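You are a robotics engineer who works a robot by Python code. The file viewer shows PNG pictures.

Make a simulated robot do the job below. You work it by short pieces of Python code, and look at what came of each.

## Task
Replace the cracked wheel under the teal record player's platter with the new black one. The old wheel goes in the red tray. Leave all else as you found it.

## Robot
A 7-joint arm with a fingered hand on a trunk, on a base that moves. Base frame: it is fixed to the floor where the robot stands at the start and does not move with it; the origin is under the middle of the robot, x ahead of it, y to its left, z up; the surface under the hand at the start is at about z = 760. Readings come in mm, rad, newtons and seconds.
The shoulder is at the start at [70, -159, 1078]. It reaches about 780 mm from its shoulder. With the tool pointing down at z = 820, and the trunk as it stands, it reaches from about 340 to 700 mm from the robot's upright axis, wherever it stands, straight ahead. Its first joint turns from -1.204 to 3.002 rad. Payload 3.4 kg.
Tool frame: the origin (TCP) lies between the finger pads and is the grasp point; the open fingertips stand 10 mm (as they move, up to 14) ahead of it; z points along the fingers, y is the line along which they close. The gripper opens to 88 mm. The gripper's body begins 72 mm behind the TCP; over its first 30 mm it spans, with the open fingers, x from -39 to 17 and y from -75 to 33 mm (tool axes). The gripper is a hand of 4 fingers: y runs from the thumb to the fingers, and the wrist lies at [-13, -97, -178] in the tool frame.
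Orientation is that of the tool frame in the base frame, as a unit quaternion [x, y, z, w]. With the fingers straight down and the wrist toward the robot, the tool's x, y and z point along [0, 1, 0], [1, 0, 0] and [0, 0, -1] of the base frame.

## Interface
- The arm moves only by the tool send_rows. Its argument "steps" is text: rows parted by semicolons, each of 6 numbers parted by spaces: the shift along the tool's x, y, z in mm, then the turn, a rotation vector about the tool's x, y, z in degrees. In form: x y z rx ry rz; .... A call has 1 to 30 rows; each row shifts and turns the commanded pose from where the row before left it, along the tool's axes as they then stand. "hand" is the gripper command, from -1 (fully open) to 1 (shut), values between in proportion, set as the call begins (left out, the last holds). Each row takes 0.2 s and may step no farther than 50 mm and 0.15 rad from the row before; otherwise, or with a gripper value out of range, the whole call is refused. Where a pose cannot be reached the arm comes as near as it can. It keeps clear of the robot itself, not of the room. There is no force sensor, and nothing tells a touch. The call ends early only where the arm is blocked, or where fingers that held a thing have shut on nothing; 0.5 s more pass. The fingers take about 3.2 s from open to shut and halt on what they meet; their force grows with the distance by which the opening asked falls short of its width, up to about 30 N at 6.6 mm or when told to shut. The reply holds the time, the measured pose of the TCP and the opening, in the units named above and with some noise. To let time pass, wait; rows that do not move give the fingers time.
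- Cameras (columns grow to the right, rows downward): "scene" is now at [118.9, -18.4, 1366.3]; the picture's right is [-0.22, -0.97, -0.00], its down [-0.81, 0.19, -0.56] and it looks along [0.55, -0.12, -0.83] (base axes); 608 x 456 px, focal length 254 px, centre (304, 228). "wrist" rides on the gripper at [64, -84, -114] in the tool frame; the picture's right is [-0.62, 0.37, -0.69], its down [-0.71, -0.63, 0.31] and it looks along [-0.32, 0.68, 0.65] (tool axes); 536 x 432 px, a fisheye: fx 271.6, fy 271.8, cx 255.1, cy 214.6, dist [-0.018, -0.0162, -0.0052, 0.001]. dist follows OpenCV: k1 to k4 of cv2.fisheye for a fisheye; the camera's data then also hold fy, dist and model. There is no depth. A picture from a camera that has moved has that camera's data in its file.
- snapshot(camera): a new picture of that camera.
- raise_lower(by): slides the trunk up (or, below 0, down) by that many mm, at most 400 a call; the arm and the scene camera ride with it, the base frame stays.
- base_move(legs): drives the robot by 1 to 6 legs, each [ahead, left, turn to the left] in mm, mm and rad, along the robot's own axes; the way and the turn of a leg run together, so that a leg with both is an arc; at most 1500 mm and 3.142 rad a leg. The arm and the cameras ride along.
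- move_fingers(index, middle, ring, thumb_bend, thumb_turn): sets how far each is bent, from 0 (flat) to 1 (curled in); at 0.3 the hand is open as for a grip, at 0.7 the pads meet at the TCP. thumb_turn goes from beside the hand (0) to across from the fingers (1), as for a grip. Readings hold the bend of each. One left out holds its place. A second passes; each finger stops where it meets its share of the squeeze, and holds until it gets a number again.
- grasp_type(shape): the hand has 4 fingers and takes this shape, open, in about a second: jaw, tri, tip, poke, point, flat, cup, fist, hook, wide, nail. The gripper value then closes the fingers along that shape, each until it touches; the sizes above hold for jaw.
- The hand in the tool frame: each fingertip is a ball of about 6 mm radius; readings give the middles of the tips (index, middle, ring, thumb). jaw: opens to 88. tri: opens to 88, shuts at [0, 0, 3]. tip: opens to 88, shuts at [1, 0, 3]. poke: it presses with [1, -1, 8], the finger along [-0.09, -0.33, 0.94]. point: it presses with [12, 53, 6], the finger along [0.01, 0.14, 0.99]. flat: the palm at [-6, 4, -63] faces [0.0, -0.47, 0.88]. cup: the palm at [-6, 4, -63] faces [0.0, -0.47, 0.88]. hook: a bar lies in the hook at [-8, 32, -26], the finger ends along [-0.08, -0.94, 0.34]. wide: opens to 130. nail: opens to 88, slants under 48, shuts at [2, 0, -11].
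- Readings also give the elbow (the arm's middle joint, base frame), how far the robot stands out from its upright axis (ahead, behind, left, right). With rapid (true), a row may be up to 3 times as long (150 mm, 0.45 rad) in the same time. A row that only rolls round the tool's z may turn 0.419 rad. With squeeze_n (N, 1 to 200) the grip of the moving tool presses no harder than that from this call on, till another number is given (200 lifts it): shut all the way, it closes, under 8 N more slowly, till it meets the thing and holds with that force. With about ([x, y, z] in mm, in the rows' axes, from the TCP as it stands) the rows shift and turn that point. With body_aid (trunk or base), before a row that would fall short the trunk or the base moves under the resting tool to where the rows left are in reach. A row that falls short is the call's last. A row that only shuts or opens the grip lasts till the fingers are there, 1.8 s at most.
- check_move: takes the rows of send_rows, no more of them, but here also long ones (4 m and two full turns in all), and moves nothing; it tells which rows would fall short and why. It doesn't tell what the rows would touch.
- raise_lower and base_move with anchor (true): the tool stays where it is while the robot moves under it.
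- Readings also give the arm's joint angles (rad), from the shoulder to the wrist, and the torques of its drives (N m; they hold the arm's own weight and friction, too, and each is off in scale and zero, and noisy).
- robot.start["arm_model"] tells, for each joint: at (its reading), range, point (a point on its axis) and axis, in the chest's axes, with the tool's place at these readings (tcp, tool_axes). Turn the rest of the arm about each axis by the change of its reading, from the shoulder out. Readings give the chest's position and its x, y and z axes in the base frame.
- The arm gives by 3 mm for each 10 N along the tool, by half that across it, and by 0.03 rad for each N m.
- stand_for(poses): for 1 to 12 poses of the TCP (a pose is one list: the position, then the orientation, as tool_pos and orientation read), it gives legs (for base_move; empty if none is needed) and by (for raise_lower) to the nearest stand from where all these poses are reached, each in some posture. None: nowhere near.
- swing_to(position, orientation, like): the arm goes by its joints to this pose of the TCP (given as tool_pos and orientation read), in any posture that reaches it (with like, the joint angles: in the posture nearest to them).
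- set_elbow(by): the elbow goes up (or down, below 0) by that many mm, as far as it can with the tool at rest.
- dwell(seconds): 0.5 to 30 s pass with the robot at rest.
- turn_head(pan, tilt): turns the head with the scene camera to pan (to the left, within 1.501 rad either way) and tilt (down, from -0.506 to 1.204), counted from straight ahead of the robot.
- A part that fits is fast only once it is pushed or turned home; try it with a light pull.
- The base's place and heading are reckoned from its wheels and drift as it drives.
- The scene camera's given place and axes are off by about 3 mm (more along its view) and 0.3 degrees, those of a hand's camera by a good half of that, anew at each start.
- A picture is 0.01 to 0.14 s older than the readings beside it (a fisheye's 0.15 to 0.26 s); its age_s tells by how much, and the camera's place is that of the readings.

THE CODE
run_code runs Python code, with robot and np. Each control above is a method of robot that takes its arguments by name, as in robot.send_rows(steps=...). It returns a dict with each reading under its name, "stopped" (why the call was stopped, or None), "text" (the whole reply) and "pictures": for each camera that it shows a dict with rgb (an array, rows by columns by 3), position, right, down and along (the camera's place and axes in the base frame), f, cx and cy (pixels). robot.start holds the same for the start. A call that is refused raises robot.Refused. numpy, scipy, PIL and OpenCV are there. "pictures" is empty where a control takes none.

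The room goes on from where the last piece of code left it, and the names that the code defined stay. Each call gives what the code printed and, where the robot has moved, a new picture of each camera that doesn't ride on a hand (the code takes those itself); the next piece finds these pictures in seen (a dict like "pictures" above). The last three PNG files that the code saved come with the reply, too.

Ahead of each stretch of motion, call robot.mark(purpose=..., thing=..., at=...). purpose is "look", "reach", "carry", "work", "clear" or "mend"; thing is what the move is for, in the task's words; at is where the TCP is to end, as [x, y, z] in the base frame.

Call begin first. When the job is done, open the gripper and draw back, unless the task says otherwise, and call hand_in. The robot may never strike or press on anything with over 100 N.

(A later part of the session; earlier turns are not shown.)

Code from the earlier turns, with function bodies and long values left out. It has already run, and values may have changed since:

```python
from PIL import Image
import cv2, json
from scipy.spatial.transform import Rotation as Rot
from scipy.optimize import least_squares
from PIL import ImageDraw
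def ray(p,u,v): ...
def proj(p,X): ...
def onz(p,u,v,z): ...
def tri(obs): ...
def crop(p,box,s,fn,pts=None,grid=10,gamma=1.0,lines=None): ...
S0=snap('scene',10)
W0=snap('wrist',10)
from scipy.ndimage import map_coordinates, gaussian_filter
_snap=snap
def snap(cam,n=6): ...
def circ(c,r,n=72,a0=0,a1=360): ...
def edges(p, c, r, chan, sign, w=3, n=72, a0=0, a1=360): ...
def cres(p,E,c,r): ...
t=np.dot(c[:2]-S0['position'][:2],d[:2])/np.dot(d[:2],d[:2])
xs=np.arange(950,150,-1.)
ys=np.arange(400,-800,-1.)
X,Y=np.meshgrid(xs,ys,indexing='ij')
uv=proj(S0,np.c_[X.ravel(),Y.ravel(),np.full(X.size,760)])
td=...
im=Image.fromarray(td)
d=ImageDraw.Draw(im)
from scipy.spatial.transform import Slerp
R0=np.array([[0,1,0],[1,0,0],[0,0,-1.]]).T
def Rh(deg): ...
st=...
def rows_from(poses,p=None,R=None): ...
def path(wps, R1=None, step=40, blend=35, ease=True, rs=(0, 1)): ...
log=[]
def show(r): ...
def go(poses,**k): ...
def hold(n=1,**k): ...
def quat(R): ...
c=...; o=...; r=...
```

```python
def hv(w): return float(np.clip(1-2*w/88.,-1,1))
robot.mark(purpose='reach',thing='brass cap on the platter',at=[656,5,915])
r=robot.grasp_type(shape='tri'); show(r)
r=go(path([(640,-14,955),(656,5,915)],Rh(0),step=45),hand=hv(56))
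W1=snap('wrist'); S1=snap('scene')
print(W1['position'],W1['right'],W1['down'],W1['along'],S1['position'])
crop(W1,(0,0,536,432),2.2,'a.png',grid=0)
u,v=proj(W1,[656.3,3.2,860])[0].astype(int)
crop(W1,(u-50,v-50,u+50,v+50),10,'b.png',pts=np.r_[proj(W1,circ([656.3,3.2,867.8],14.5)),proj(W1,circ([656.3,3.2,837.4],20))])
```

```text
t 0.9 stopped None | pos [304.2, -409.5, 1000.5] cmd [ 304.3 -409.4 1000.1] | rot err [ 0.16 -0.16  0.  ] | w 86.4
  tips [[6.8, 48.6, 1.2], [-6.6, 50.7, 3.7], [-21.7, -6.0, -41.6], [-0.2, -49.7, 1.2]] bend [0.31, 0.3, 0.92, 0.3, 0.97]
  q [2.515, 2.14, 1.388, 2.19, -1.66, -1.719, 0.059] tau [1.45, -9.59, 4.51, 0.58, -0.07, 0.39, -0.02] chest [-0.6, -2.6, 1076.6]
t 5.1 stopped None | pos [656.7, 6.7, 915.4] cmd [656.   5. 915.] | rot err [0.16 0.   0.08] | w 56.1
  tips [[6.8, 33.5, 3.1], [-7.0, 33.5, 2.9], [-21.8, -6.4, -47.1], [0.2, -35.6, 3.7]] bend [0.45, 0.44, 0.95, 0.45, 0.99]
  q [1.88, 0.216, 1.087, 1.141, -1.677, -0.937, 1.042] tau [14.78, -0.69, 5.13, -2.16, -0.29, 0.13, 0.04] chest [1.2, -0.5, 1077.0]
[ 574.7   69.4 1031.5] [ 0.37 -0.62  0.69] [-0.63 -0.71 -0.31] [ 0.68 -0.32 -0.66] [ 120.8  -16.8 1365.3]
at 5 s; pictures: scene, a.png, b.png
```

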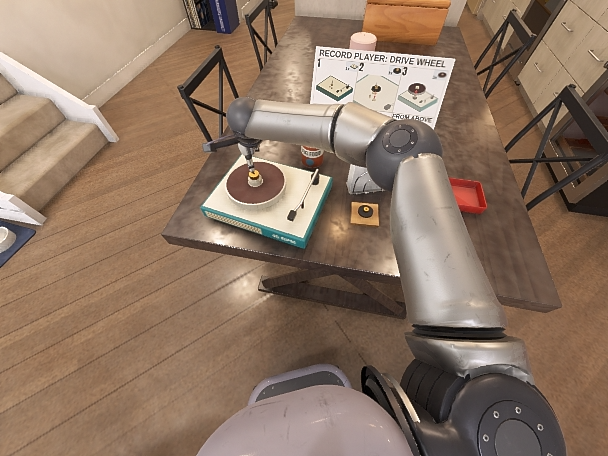

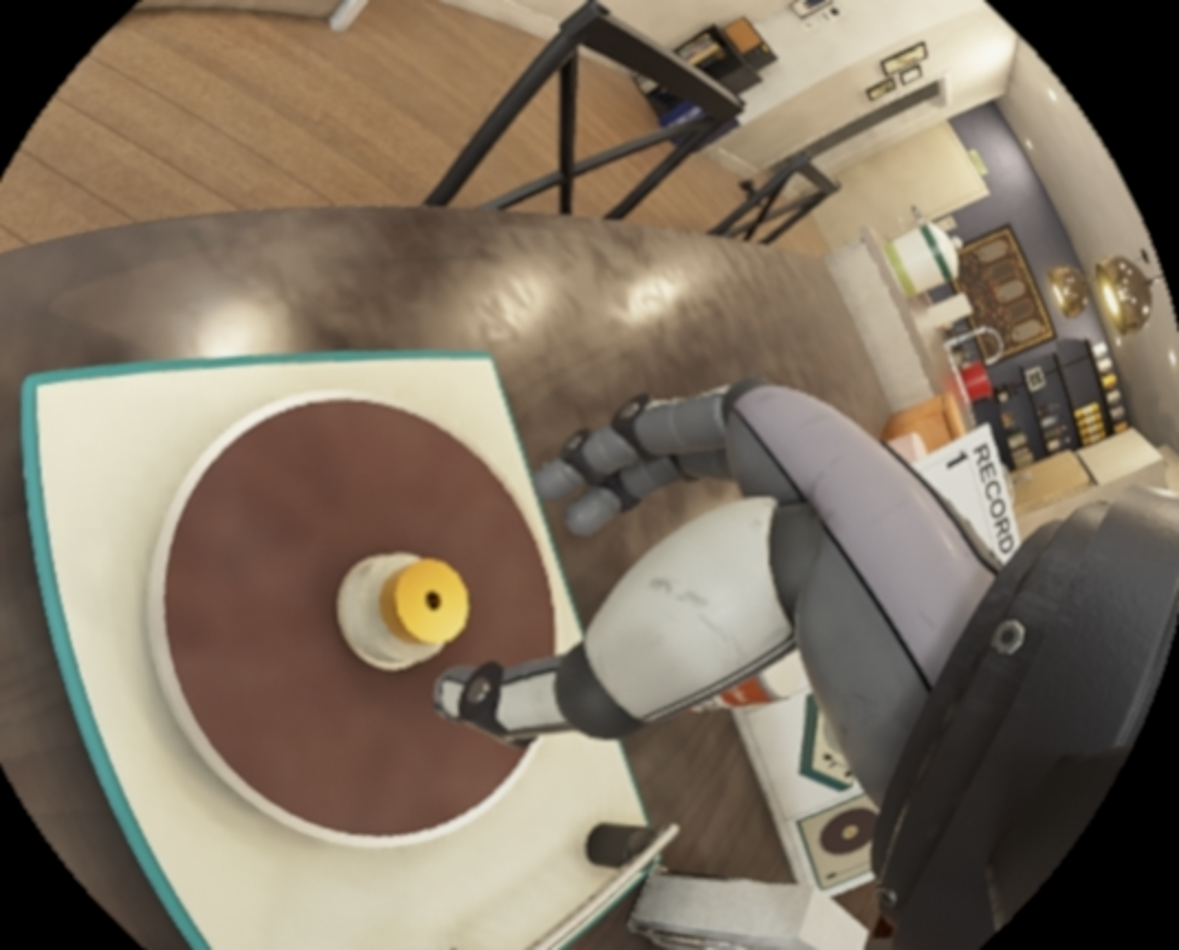

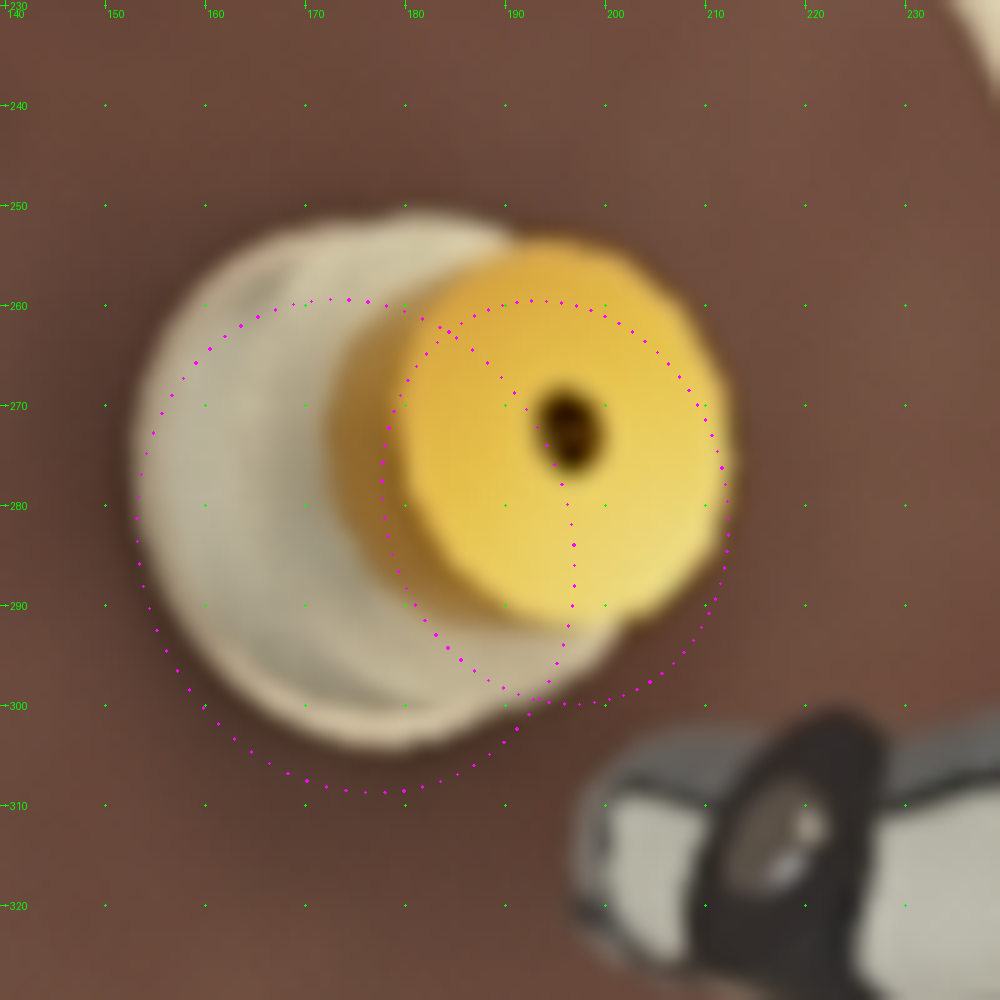

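```python
def tag(W,r=None):
    r=st['r'] if r is None else r
    W['tp']=np.array(r['tool_pos'],float); W['tR']=Rot.from_quat(r['orientation']).as_matrix(); W['tips']=np.array(r['fingertips'],float)
    W['cp']=st['p'].copy(); W['cR']=st['R'].copy(); return W
tag(W1); tag(W0,robot.start)
for W in (W0,W1):
    print(W['tR'].T@(W['position']-W['tp']), np.round(W['tR'].T@np.c_[W['right'],W['down'],W['along']],4).T.tolist())
def ball(p,c,r=6,n=40):
    d=c-p['position'];d/=np.linalg.norm(d);a=np.cross(d,[0,0,1.]);a/=np.linalg.norm(a);b=np.cross(d,a)
    t=np.linspace(0,2*np.pi,n)[:,None]; return proj(p,c+r*(np.cos(t)*a+np.sin(t)*b))
def tipspts(W): return np.concatenate([ball(W,W['tp']+W['tR']@t) for t in W['tips']])
crop(W1,(180,190,310,340),7,'a.png',pts=tipspts(W1),gamma=.7)
crop(W0,(170,180,330,365),6,'b.png',pts=tipspts(W0),gamma=.7)
def fitc(ps,c,r,chan,sign,w=(6,2.5,2),fixz=None,fixr=None,a0=0,a1=360,v=True):
    c=np.array(c,float)
    for ww in w:
        E=[(p,edges(p,c,r,chan,sign,w=ww,a0=a0,a1=a1)) for p in ps]
        def un(x): return np.array([x[0],x[1],x[2] if fixz is None else fixz]),(x[3] if fixr is None else fixr)
        o=least_squares(lambda x:np.concatenate([cres(p,e,*un(x)) for p,e in E]),[*c,r],loss='cauchy',f_scale=0.4 if ww<4 else 2)
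        c,r=un(o.x)
    if v: print('fit',c,round(r,2),'med res',np.median(abs(o.fun)).round(2),len(o.fun))
    return c,r
for z in (833,837,841): fitc([W1],[660,6,z],82.5,[0,1,0],1,fixz=z)
fitc([W1,S0],[660,6,837],82.5,[0,1,0],1)
fitc([W1,S1],[660,6,837],82.5,[0,1,0],1)
fitc([S1],[660,6,837],82.5,[0,1,0],1,fixz=837.4)
fitc([W1,W0],[660,6,837],82.5,[0,1,0],1)
```

```text
[  64.22  -82.01 -115.1 ] [[-0.6204, 0.3667, -0.6933], [-0.7138, -0.6302, 0.3055], [-0.3249, 0.6844, 0.6528]]
[  63.14  -81.91 -115.92] [[-0.6197, 0.3685, -0.6931], [-0.7143, -0.6308, 0.3031], [-0.3254, 0.6828, 0.6542]]
fit [662.69   4.15 833.  ] 85.06 med res 0.1 68
fit [660.91   5.46 837.  ] 83.35 med res 0.1 68
fit [659.16   6.77 841.  ] 81.64 med res 0.1 68
fit [662.54   4.22 833.19] 84.91 med res 0.2 141
fit [662.6    4.19 833.06] 84.97 med res 0.2 141
fit [656.08   3.1  837.4 ] 82.36 med res 0.1 71
fit [661.44   5.08 835.69] 83.87 med res 0.19 102
at 5 s; pictures: a.png, b.png
```

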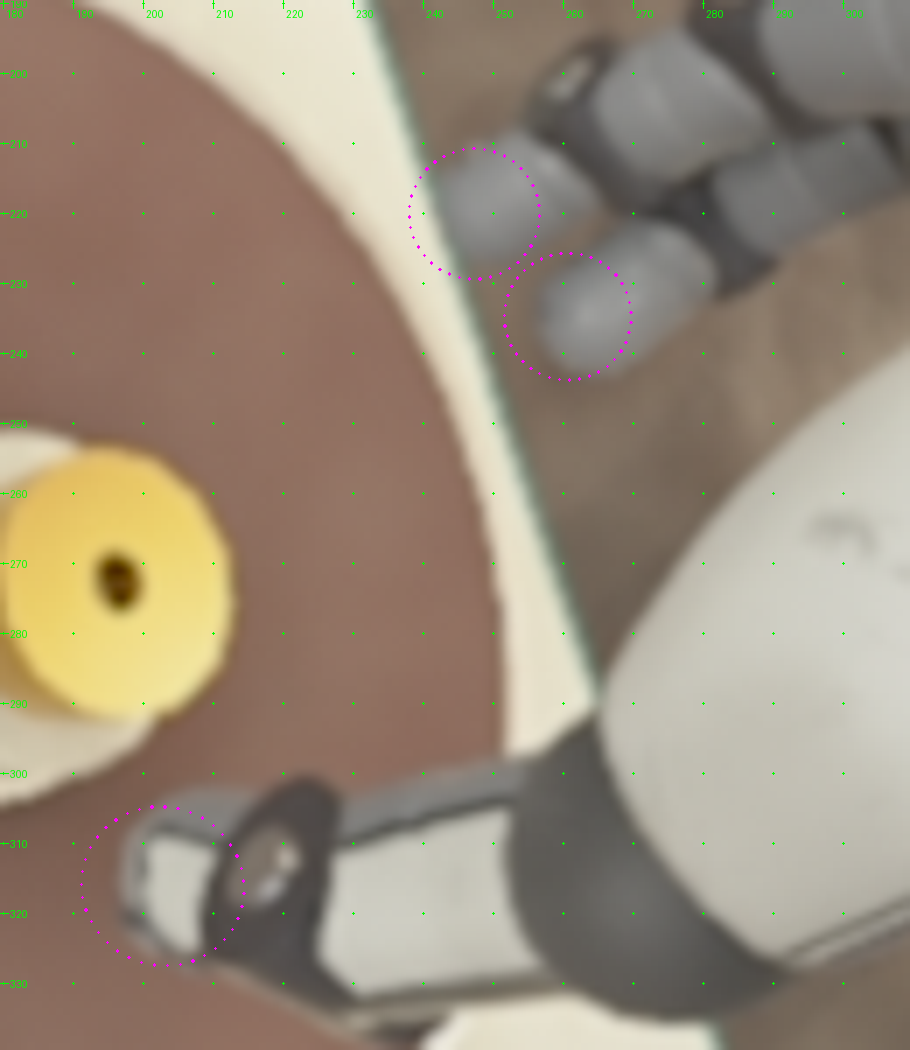

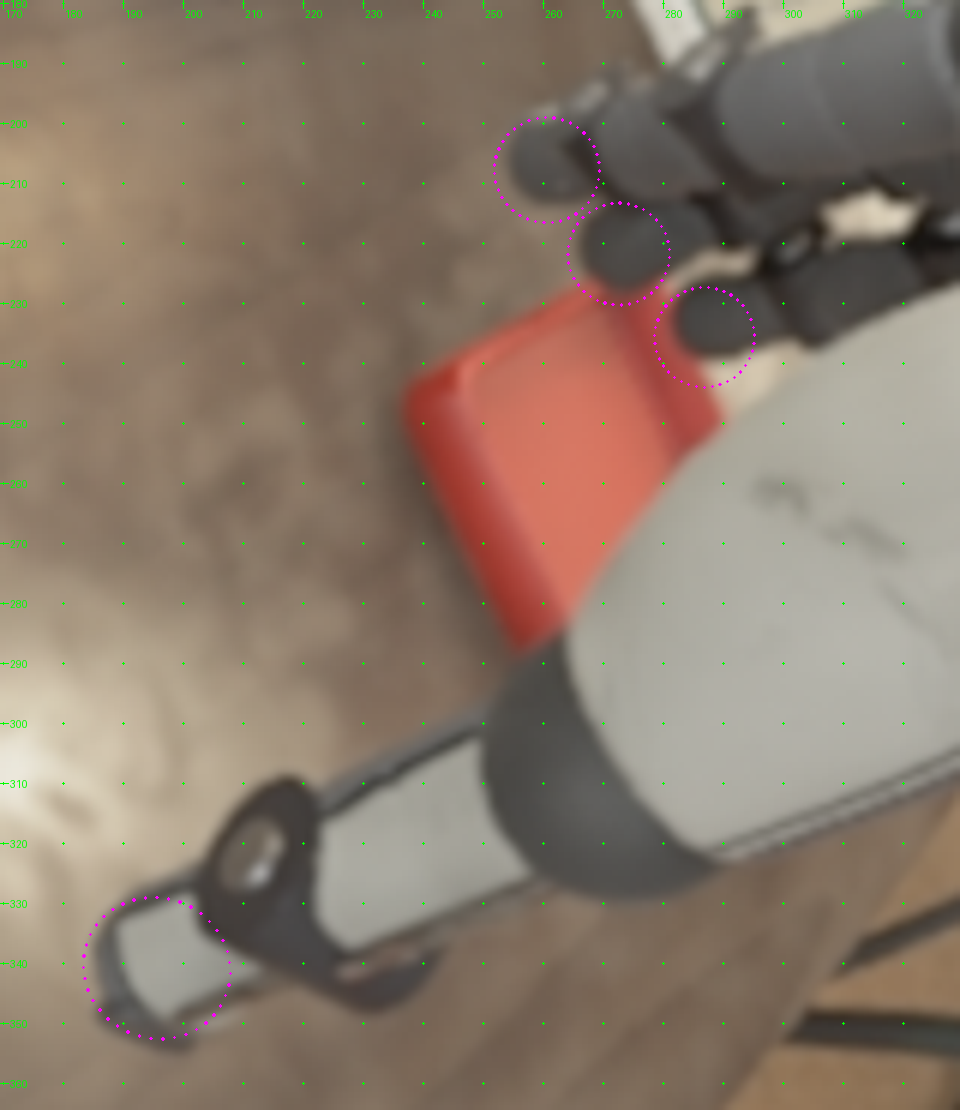

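```python
DC=np.array([0.2,-1.6,1.2])
def fix(W):
    W.setdefault('given',W['position'].copy()); W['position']=W['given']+W['tR']@DC; return W
fix(W0);fix(W1)
def wsnap(n=5): return fix(tag(snap('wrist',n)))
cm,rm=fitc([W1,W0],[660,6,835],84,[0,1,0],1)
fitc([W1,S0],[660,6,835],84,[0,1,0],1)
def onaxis(p,u,v,c):
    d=ray(p,u,v); t=np.dot(c[:2]-p['position'][:2],d[:2])/np.dot(d[:2],d[:2]); return p['position']+t*d
ct=onaxis(W1,196.2,272.6,cm);print(ct)
z0=cm[2]
pts=np.r_[proj(W1,circ(ct,13.8)),proj(W1,circ([*ct[:2],ct[2]-12],13.8)),proj(W1,circ([*cm[:2],ct[2]-12.5],18.5)),proj(W1,circ([*cm[:2],z0],21.3))]
crop(W1,(140,230,240,330),10,'a.png',pts=pts)
W=dict(W1);a=W1['rgb'];W['rgb']=(a-gaussian_filter(a,(3,3,0)))*4+a*.8
crop(W,(140,230,240,330),10,'b.png')
```

```text
fit [659.85   5.26 834.46] 83.88 med res 0.19 102
fit [660.23   4.94 833.72] 84.21 med res 0.19 140
[659.97   5.42 865.13]
at 5 s; pictures: a.png, b.png
```

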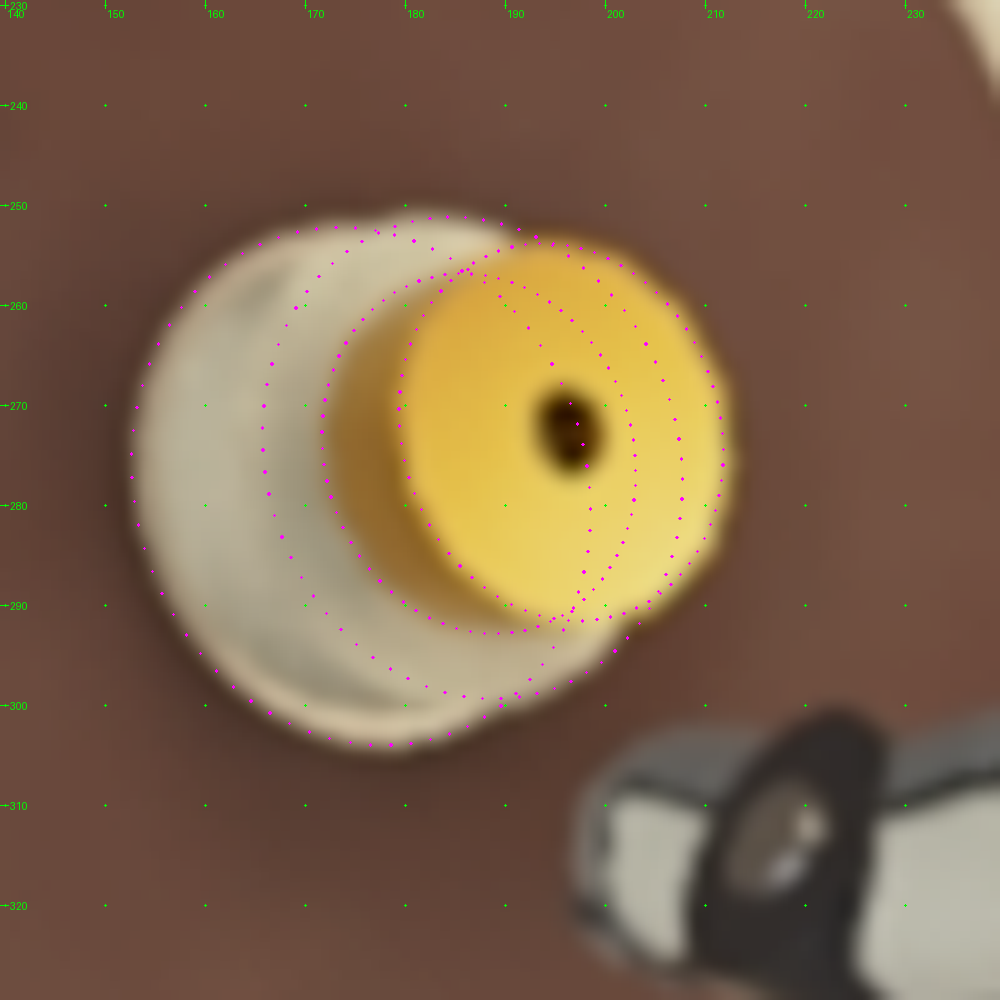

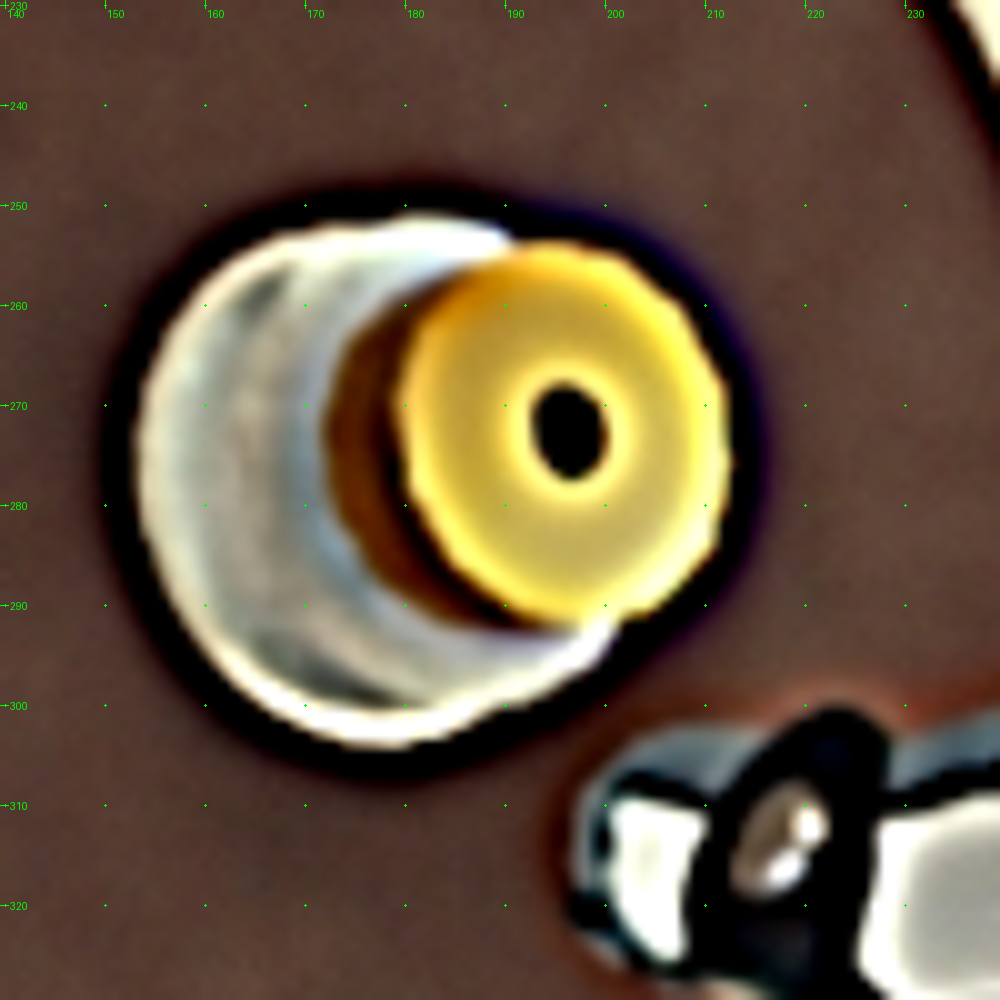

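```python
robot.mark(purpose='reach',thing='brass cap on the platter',at=[659.4,4.2,864])
r=go(path([(659.4,4.2,875)],step=15),hand=hv(46))
W2=wsnap()
print(W2['given'],W2['tR'].T@(W2['given']-W2['tp']))
cm2,rm2=fitc([W1,W2],cm,rm,[0,1,0],1,w=(4,2,2))
fitc([W2],cm,rm,[0,1,0],1,w=(4,2,2),fixr=84);fitc([W1],cm,rm,[0,1,0],1,w=(4,2,2),fixr=84)
c1,_=fitc([W1],ct,2.9,[1,0,0],1,w=(2,2,2),fixz=865)
c2,_=fitc([W2],ct,2.9,[1,0,0],1,w=(3,2,2),fixz=865)
fitc([W1,W2],c2,2.9,[1,0,0],1,w=(2,2,2))
crop(W2,(160,190,310,340),7,'a.png',pts=np.r_[tipspts(W2),proj(W2,circ(ct,14))])
```

```text
t 6.3 stopped None | pos [659.6, 4.7, 877.3] cmd [659.4   4.2 875. ] | rot err [0.08 0.08 0.08] | w 45.2
  tips [[6.9, 28.9, 2.4], [-7.4, 28.7, 3.5], [-21.3, -5.8, -46.4], [0.1, -28.8, 1.4]] bend [0.49, 0.49, 0.95, 0.51, 1.0]
  q [1.803, 0.204, 1.066, 1.119, -1.737, -0.883, 1.08] tau [14.11, -0.01, 5.23, -2.51, -0.39, 0.27, -0.04] chest [1.5, -0.9, 1078.2]
[578.7  68.9 991.4] [  64.48  -80.97 -113.89]
fit [664.75   3.04 825.99] 86.71 med res 0.21 137
fit [662.13   5.11 831.1 ] 84 med res 0.11 67
fit [660.     5.17 834.29] 84 med res 0.1 68
fit [660.13   5.12 865.  ] 2.73 med res 0.09 72
fit [660.04   6.73 865.  ] 2.77 med res 0.11 72
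fit [664.46   3.15 858.14] 2.87 med res 0.39 144
at 6 s; pictures: scene, a.png
```

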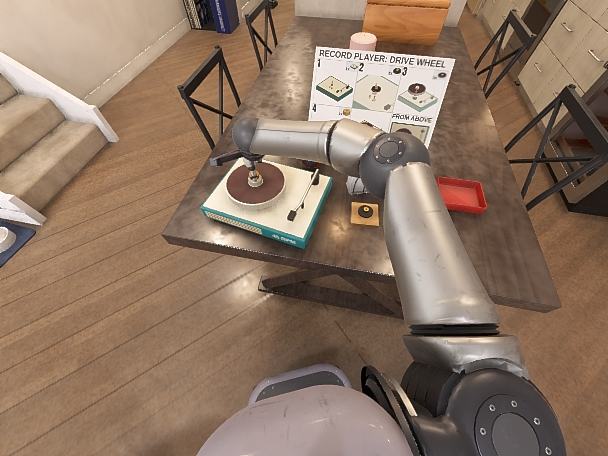

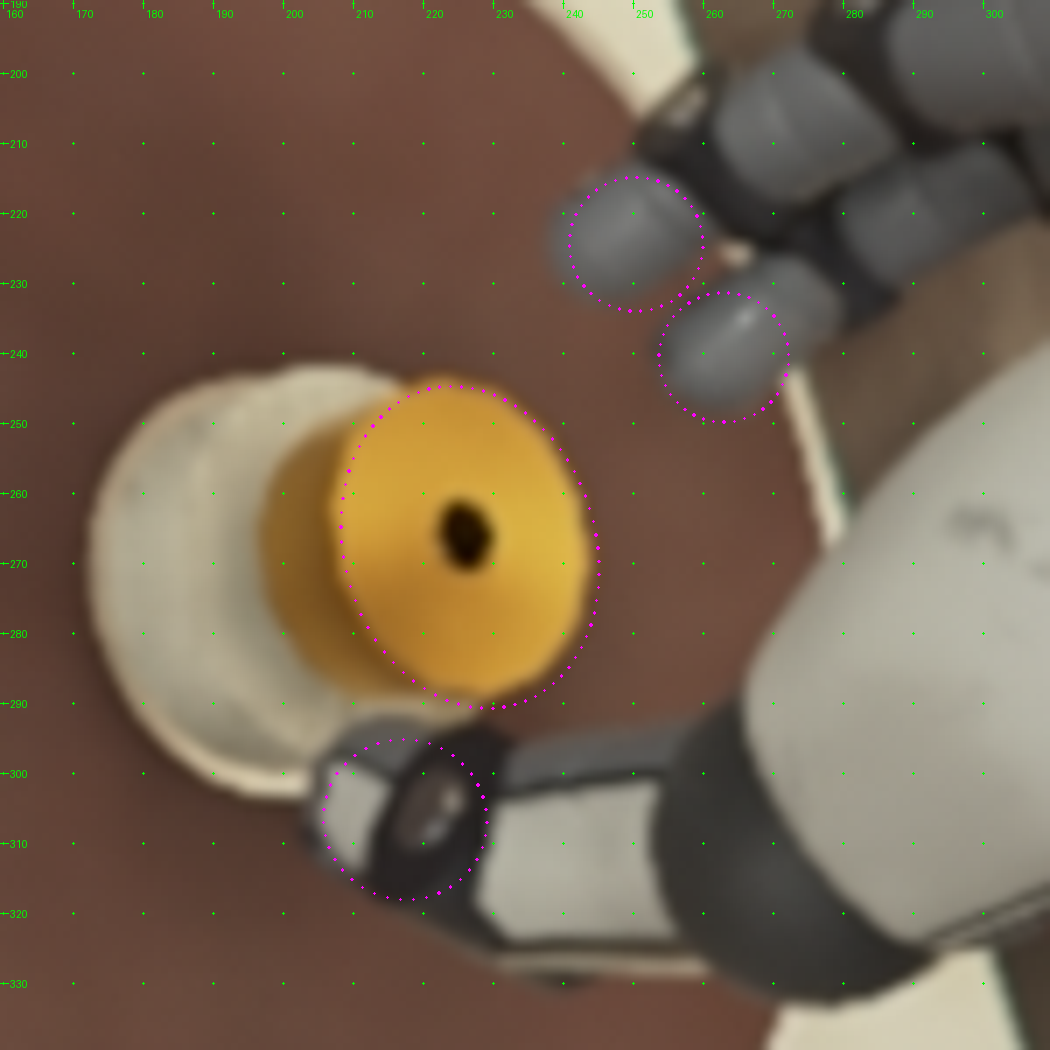

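```python
print([ (q['position'],q['age_s']) for q in W2['all']]); print([ (q['position'],q['age_s']) for q in W1['all']])
for q in W2['all']+W1['all']:
    q=dict(q);q['rgb']=q['rgb'].astype(float);q['position']=q['position']+W2['tR']@DC
    fitc([q],cm,rm,[0,1,0],1,w=(4,2),fixr=84)
W3=wsnap();print([ (q['position'],q['age_s']) for q in W3['all']])
fitc([W3],cm,rm,[0,1,0],1,w=(4,2,2),fixr=84)
for W in (W1,W2,W3): print(np.round(np.c_[W['right'],W['down'],W['along']].T,4).tolist())
```

```text
[(array([578.7,  68.9, 991.4]), 0.232), (array([578.7,  68.9, 991.4]), 0.232), (array([578.7,  68.9, 991.4]), 0.232), (array([578.7,  68.9, 991.4]), 0.232), (array([578.7,  68.9, 991.4]), 0.232)]
[(array([ 574.7,   69.4, 1031.5]), 0.234), (array([ 574.7,   69.4, 1031.5]), 0.234), (array([ 574.7,   69.4, 1031.5]), 0.234), (array([ 574.7,   69.4, 1031.5]), 0.234), (array([ 574.7,   69.4, 1031.5]), 0.234), (array([ 574.7,   69.4, 1031.5]), 0.234)]
fit [662.13   5.12 831.11] 84 med res 0.11 69
fit [662.13   5.11 831.12] 84 med res 0.11 68
fit [662.12   5.11 831.14] 84 med res 0.12 66
fit [662.13   5.11 831.14] 84 med res 0.11 68
fit [662.13   5.11 831.09] 84 med res 0.12 66
fit [660.     5.15 834.27] 84 med res 0.11 69
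fit [659.99   5.16 834.26] 84 med res 0.09 69
fit [659.99   5.15 834.26] 84 med res 0.09 69
fit [660.     5.15 834.26] 84 med res 0.1 69
fit [660.     5.15 834.25] 84 med res 0.09 70
fit [660.     5.16 834.27] 84 med res 0.1 69
[(array([578.7,  68.9, 991.4]), 0.232), (array([578.7,  68.9, 991.4]), 0.232), (array([578.7,  68.9, 991.4]), 0.232), (array([578.7,  68.9, 991.4]), 0.232), (array([578.7,  68.9, 991.4]), 0.232)]
fit [662.13   5.11 831.08] 84 med res 0.1 66
[[0.3694, -0.6211, 0.6913], [-0.6298, -0.7143, -0.3051], [0.6833, -0.3226, -0.6551]]
[[0.3701, -0.6199, 0.6919], [-0.6291, -0.7153, -0.3044], [0.6836, -0.3226, -0.6547]]
[[0.3701, -0.6199, 0.6919], [-0.6291, -0.7153, -0.3044], [0.6836, -0.3226, -0.6547]]
at 6 s; pictures: none, as the robot has not moved
```

```python
def wait(s=0.5):
    r=robot.dwell(seconds=s); st['r']=r; log.append((st['p'].copy(),st['R'].copy(),{a:b for a,b in r.items() if a!='pictures'})); show(r); return r
wait()
W3=wsnap(3);print(W3['given'],W3['tR'].T@(W3['given']-W3['tp']))
fitc([W3],cm,rm,[0,1,0],1,w=(4,2,2),fixr=84)
fitc([W1,W3],cm,rm,[0,1,0],1,w=(4,2,2))
c2,_=fitc([W3],ct,2.9,[1,0,0],1,w=(3,2,2),fixz=865)
crop(W3,(160,190,310,340),7,'a.png',pts=np.r_[tipspts(W3),proj(W3,circ(ct,14))])
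```

```text
t 6.8 stopped None | pos [659.9, 4.5, 877.1] cmd [659.4   4.2 875. ] | rot err [0.16 0.   0.08] | w 45.6
  tips [[6.9, 28.9, 2.4], [-7.4, 28.7, 3.5], [-21.3, -5.8, -46.4], [0.1, -28.8, 1.4]] bend [0.49, 0.49, 0.95, 0.51, 1.0]
  q [1.803, 0.204, 1.066, 1.117, -1.738, -0.881, 1.08] tau [14.6, -0.29, 5.02, -2.53, -0.28, 0.14, -0.04] chest [1.5, -0.9, 1078.2]
[578.9  68.8 991.1] [  64.74  -80.91 -113.82]
fit [661.39   5.46 832.83] 84 med res 0.09 66
fit [661.68   5.08 832.07] 84.4 med res 0.22 136
fit [660.43   6.17 865.  ] 2.88 med res 0.1 72
at 7 s; pictures: scene, a.png
```

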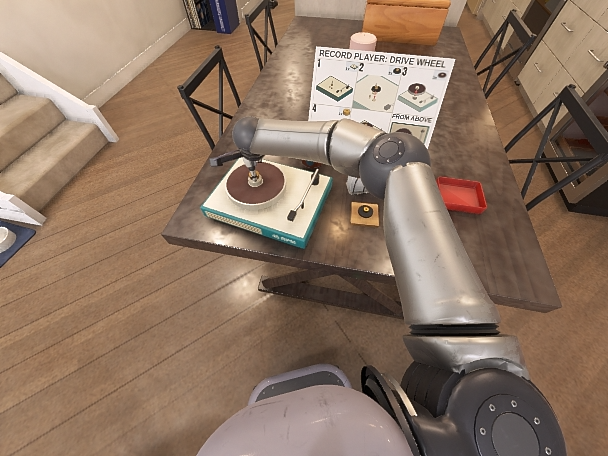

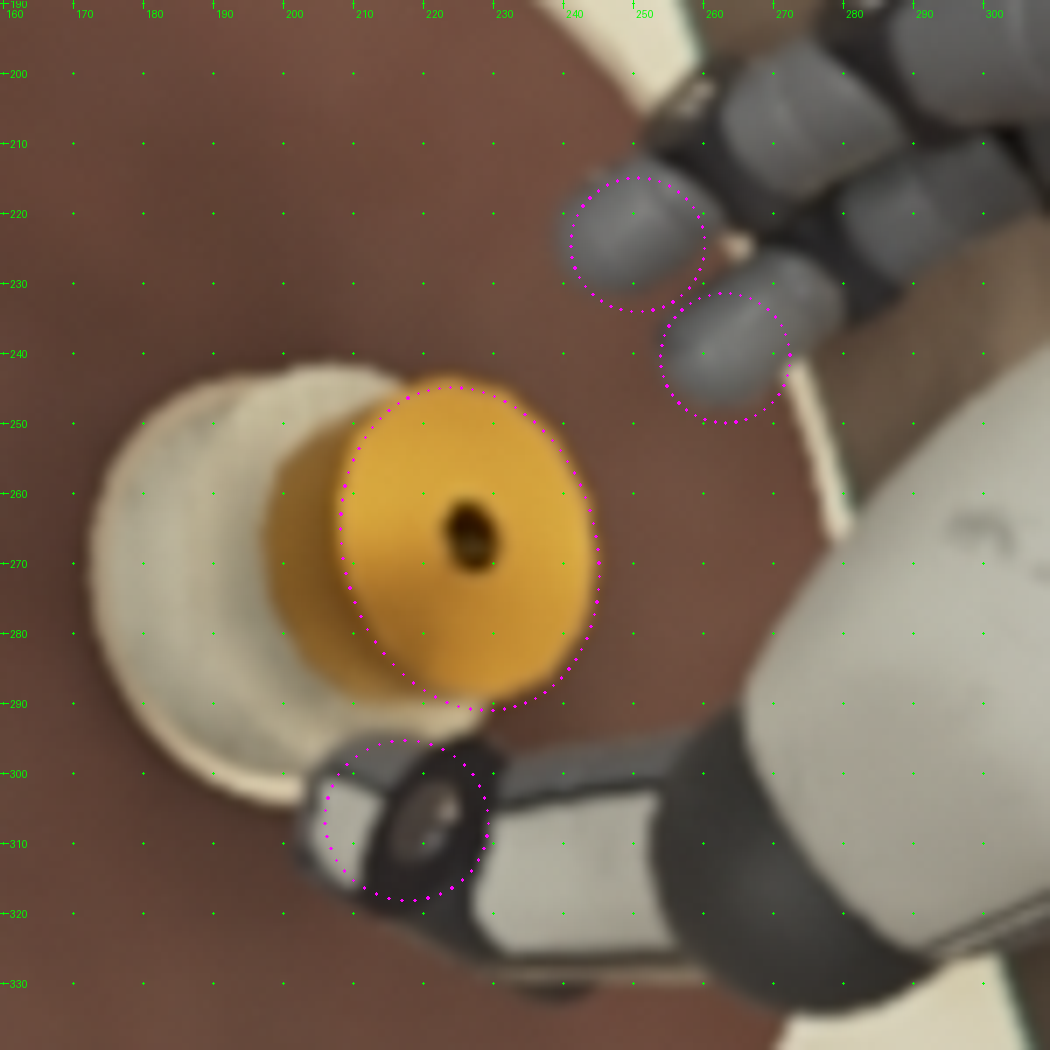

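```python
CT=np.array([64.1,-83.6,-114.0])
CR=Rot.from_matrix([W['tR'].T@np.c_[W['right'],W['down'],W['along']] for W in (W0,W1,W2,W3)]).mean().as_matrix()
def fix(W):
    W.setdefault('given',W['position'].copy())
    Rc=Rot.from_matrix(np.c_[W['right'],W['down'],W['along']]).as_matrix()
    W['tR']=Rc@CR.T
    W['position']=W['tp']+W['tR']@CT; return W
for W in (W0,W1,W2,W3): fix(W)
def rel(W,X): return W['tR'].T@(np.array(X)-W['tp'])
for W in (W1,W3):
    cm,_=fitc([W],cm,rm,[0,1,0],1,w=(4,2,2),fixr=84)
    c2,_=fitc([W],ct,2.9,[1,0,0],1,w=(3,2,2),fixz=865); u,v=proj(W,c2)[0]
    ct=onaxis(W,u,v,cm); print(ct,rel(W,ct))
crop(W3,(160,190,310,340),7,'a.png',pts=np.r_[tipspts(W3),proj(W3,circ(ct,14)),proj(W3,circ(ct-[0,0,12],14)),proj(W3,circ(ct-[0,0,12.5],19))])
```

```text
fit [660.07   5.98 833.63] 84 med res 0.1 68
fit [659.87   6.18 865.  ] 2.72 med res 0.09 72
[660.11   6.03 864.55] [-0.81  3.47 50.84]
fit [660.31   4.67 834.17] 84 med res 0.1 66
fit [660.26   4.7  865.  ] 2.91 med res 0.1 72
[660.31   4.67 864.92] [ 0.15  0.41 12.18]
at 7 s; pictures: a.png
```

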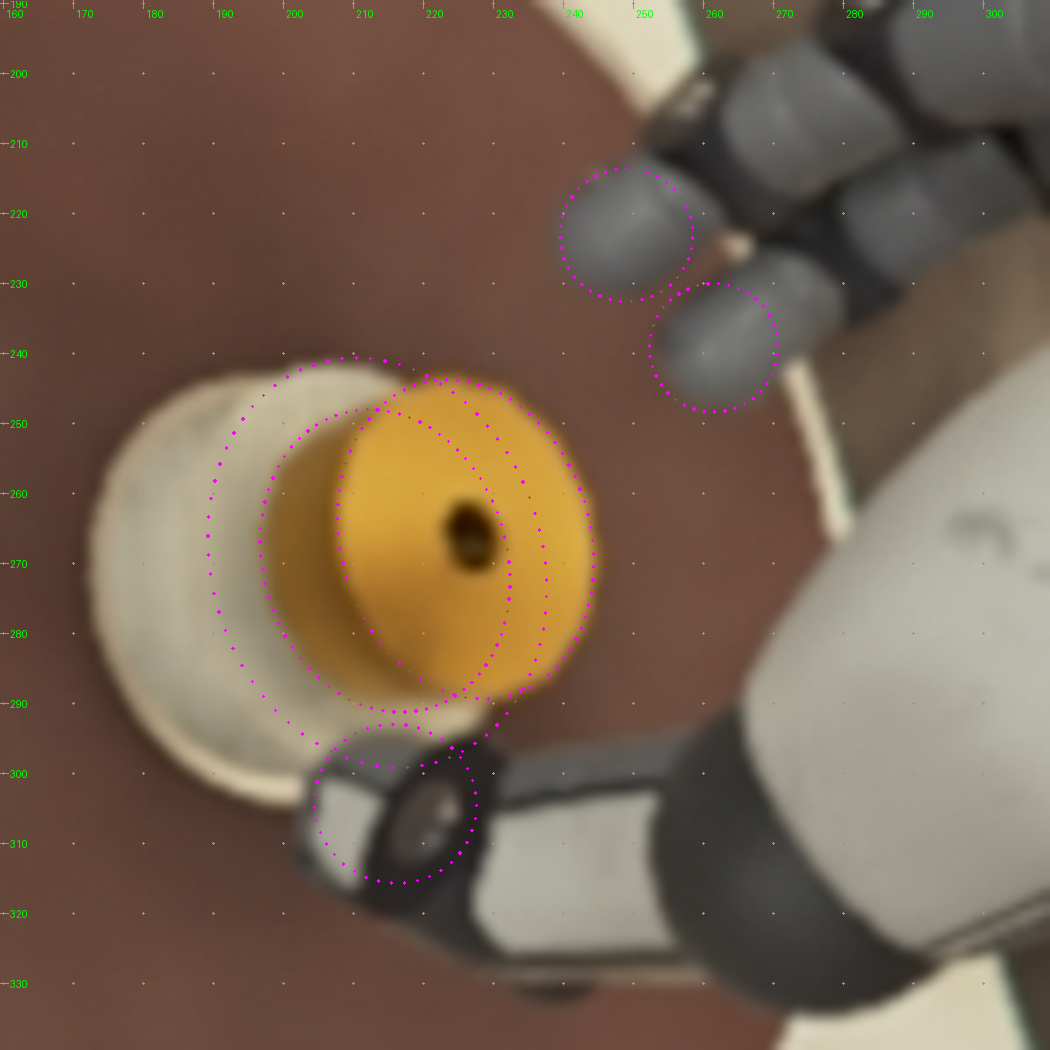

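```python
robot.mark(purpose='reach',thing='brass cap on the platter',at=[660.3,4.7,863])
r=go(path([(659.8,4.3,861.0)],step=8))
r=hold(2,hand=1,squeeze_n=20)
W4=wsnap(3)
cm4,_=fitc([W4],cm,rm,[0,1,0],1,w=(4,2,2),fixr=84); print(rel(W4,cm4))
crop(W4,(160,190,310,340),7,'a.png',pts=np.r_[tipspts(W4),proj(W4,circ(cm4+[0,0,30.8],14))])
```

```text
t 7.6 stopped None | pos [659.9, 4.8, 862.1] cmd [659.8   4.3 861. ] | rot err [0.16 0.   0.08] | w 45.6
  tips [[6.9, 28.9, 2.4], [-7.4, 28.7, 3.5], [-21.3, -5.8, -46.4], [0.1, -28.8, 1.4]] bend [0.49, 0.49, 0.95, 0.51, 1.0]
  q [1.78, 0.195, 1.047, 1.107, -1.752, -0.859, 1.098] tau [14.0, -0.99, 4.87, -2.57, -0.35, 0.26, 0.03] chest [1.5, -0.9, 1078.2]
t 9.8 stopped None | pos [659.5, 5.6, 862.9] cmd [659.8   4.3 861. ] | rot err [0.16 0.   0.16] | w 18.6
  tips [[7.0, 15.2, 3.0], [-7.4, 14.6, 2.5], [-21.7, -6.3, -52.2], [1.2, -16.2, 2.2]] bend [0.62, 0.62, 0.99, 0.6, 1.0]
  q [1.78, 0.194, 1.047, 1.108, -1.752, -0.857, 1.1] tau [15.09, 0.83, 4.73, -3.2, -0.49, -0.03, -0.05] chest [1.5, -0.6, 1078.2]
fit [659.97   4.79 834.85] 84 med res 0.11 68
[-0.87  0.46 28.05]
at 10 s; pictures: scene, a.png
```

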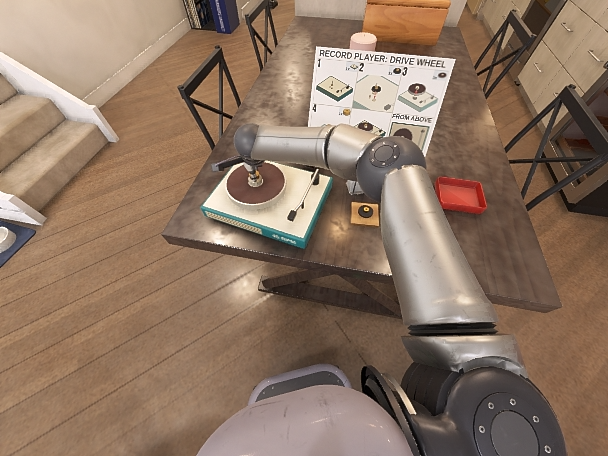

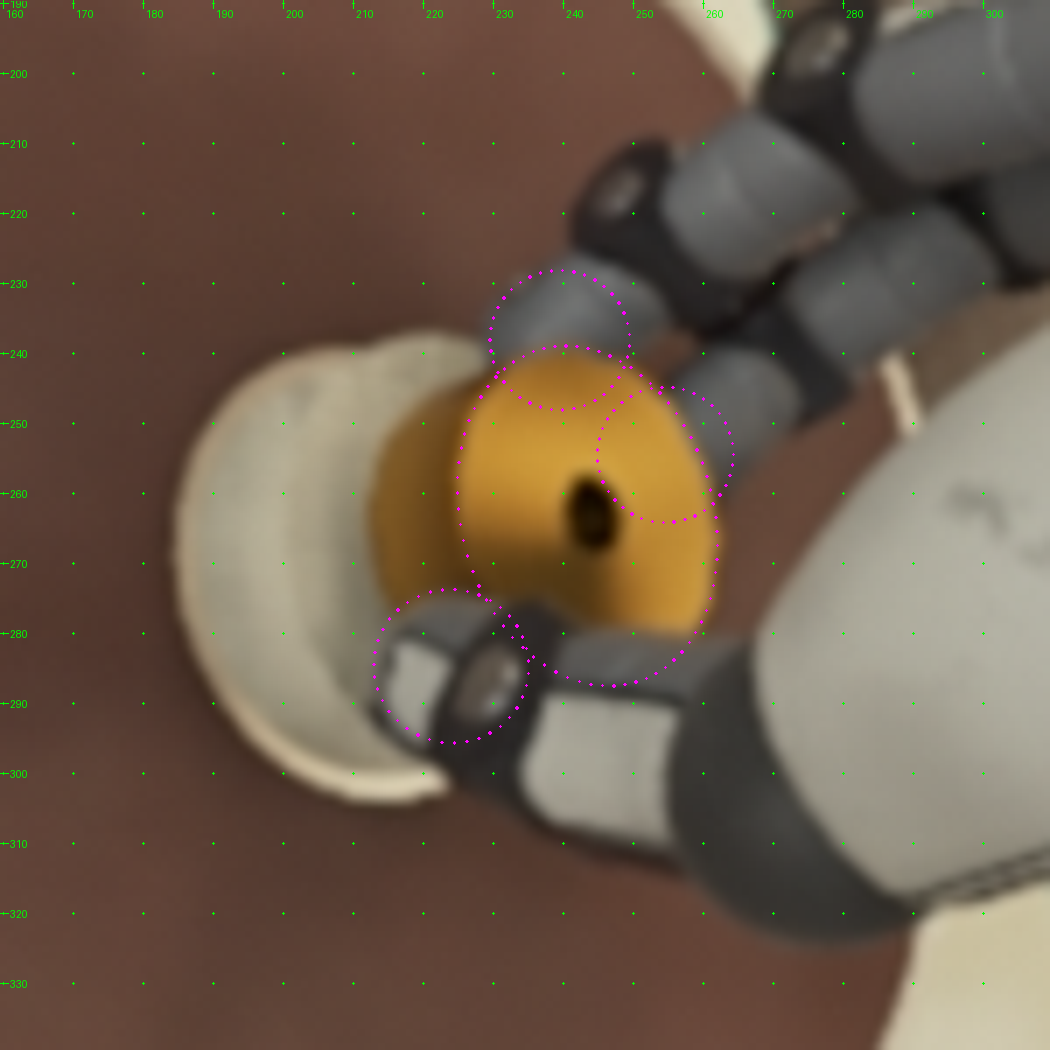

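```python
def hole(W,guess,w=(4,2,2)):
    c,_=fitc([W],guess,2.9,[1,0,0],1,w=w,fixz=guess[2],v=False); return c,proj(W,c)[0]
h4=hole(W4,cm4+[0,0,30.8]);print(h4)
robot.mark(purpose='work',thing='brass cap: pull it off the spindle',at=[660,5,869])
r=go(path([(659.8,4.3,867.0)],step=2)+[((659.8,4.3,867.0),st['R'])])
W5=wsnap(3)
cm5,_=fitc([W5],cm,rm,[0,1,0],1,w=(4,2,2),fixr=84); print(rel(W5,cm5))
print(hole(W5,W5['tp']+W5['tR']@rel(W4,h4[0])))
crop(W5,(160,190,310,340),7,'a.png',pts=np.r_[tipspts(W5),proj(W5,circ(cm5+[0,0,30.8],14))])
```

```text
(array([659.79,   4.91, 865.65]), array([244.22, 263.03]))
t 10.7 stopped None | pos [660.4, 6.5, 862.6] cmd [659.8   4.3 867. ] | rot err [0.08 0.24 0.16] | w 18.6
  tips [[7.0, 15.2, 3.0], [-8.4, 15.4, 2.8], [-21.3, -4.1, -55.0], [1.2, -16.2, 2.2]] bend [0.62, 0.62, 1.0, 0.6, 1.0]
  q [1.789, 0.199, 1.047, 1.119, -1.749, -0.86, 1.1] tau [21.15, 1.73, 7.01, -4.79, -1.06, 0.19, 0.11] chest [4.1, -2.0, 1077.4]
fit [660.69   5.43 833.72] 84 med res 0.1 67
[-1.14  0.45 28.88]
(array([660.11,   5.92, 865.34]), array([243.7 , 263.69]))
at 11 s; pictures: scene, a.png
```

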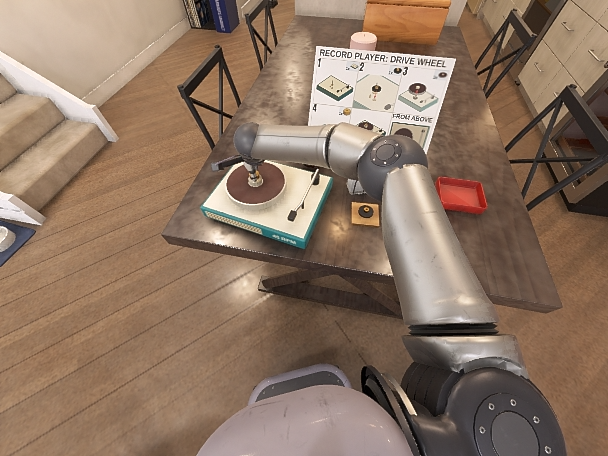

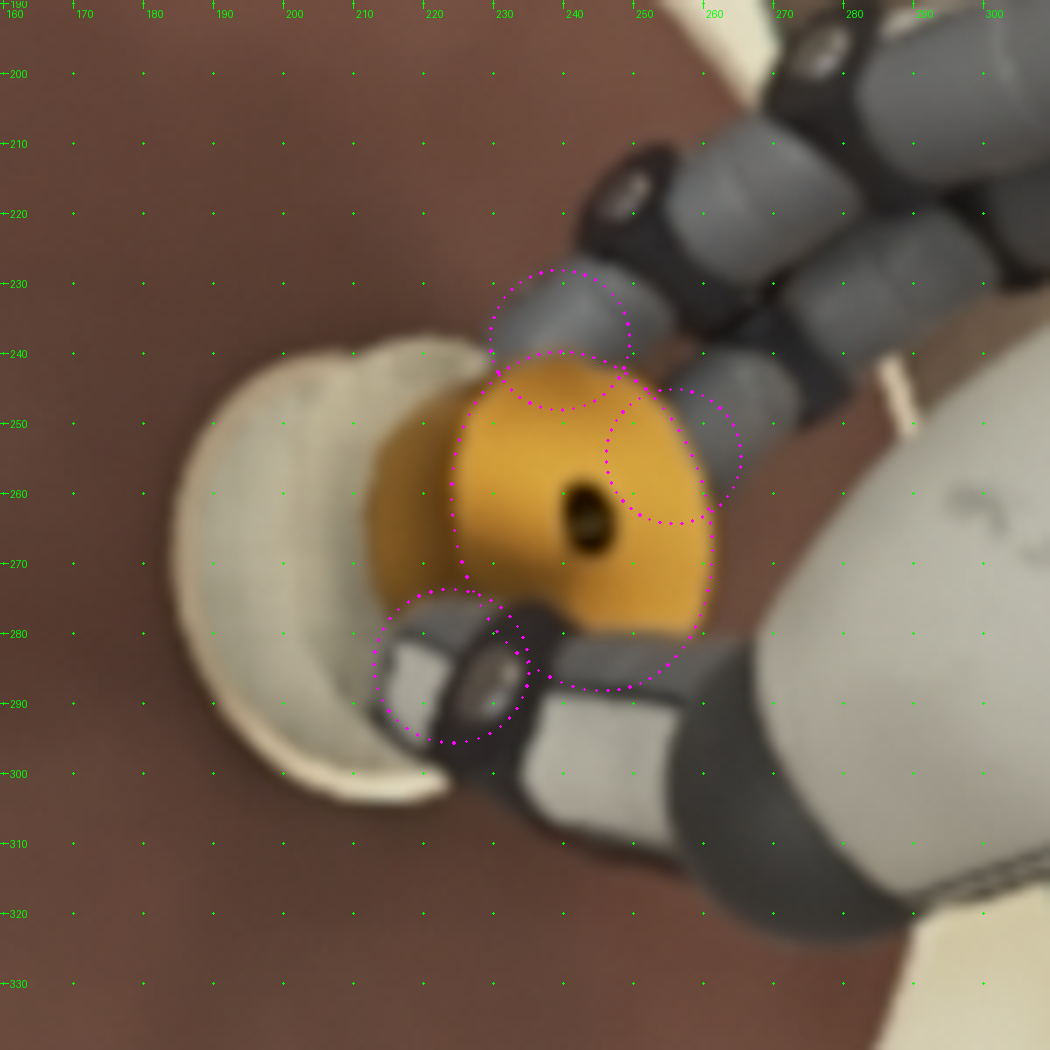

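```python
AM=robot.start['arm_model']
def fk(r):
    q=np.array(r['joint angles']); Rm=np.eye(3); t=np.zeros(3); ax=[];pt=[]
    for i in range(7):
        a=np.array(AM['axis'][i]);a=a/np.linalg.norm(a);p=np.array(AM['point'][i])
        ax.append(Rm@a);pt.append(Rm@p+t)
        Q=Rot.from_rotvec(a*(q[i]-AM['at'][i])).as_matrix(); t=Rm@(p-Q@p)+t; Rm=Rm@Q
    tcp=Rm@np.array(AM['tcp'])+t
    J=np.array([np.r_[np.cross(a,tcp-p)/1000,a] for a,p in zip(ax,pt)])
    C=np.array(r['chest axes']).T
    return np.array(r['chest position'])+C@tcp,J
def force(r,r0):
    _,J=fk(r); d=np.array(r['joint torques'])-np.array(r0['joint torques']); w=1/np.array([.5,.6,.25,.25,.08,.08,.05])
    F=np.linalg.lstsq(J[:,:3]*w[:,None],d*w,rcond=None)[0]; return F
for a,b,r in log: print(a,r['tool_pos'],fk(r)[0],force(r,log[2][2]),r['robot x, y, heading'],r['chest position'],r['chest axes'][2])
crop(S0,(305,95,360,155),18,'a.png',grid=0)
crop(W0,(220,35,295,110),13,'b.png',grid=0)
crop(W5,(0,0,536,432),2.2,'c.png',grid=0)
```

```text
[656.   5. 915.] [656.7, 6.7, 915.4] [657.44   7.76 916.97] [-0.34  0.26  0.17] [-0.2, -1.2, 0.001] [1.2, -0.5, 1077.0] [0.001, -0.0007, 1.0]
[659.4   4.2 875. ] [659.6, 4.7, 877.3] [660.17   6.28 877.14] [ 1.11  0.45 -0.54] [-0.2, -1.2, 0.001] [1.5, -0.9, 1078.2] [0.0011, -0.0007, 1.0]
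[659.4   4.2 875. ] [659.9, 4.5, 877.1] [661.03   6.04 877.65] [0. 0. 0.] [-0.2, -1.2, 0.001] [1.5, -0.9, 1078.2] [0.0011, -0.0007, 1.0]
[659.8   4.3 861. ] [659.9, 4.8, 862.1] [661.09   5.31 862.4 ] [ 1.58  0.66 -1.49] [-0.2, -1.2, 0.001] [1.5, -0.9, 1078.2] [0.0011, -0.0007, 1.0]
[659.8   4.3 861. ] [659.5, 5.6, 862.9] [660.8    6.78 862.31] [ 0.63 -1.39  0.6 ] [-0.2, -1.2, 0.001] [1.5, -0.6, 1078.2] [0.0011, -0.0003, 1.0]
[659.8   4.3 867. ] [660.4, 6.5, 862.6] [661.92   5.16 863.59] [-0.43 -2.52 10.81] [-0.2, -1.2, 0.001] [4.1, -2.0, 1077.4] [0.0029, -0.0001, 1.0]
at 11 s; pictures: a.png, b.png, c.png
```

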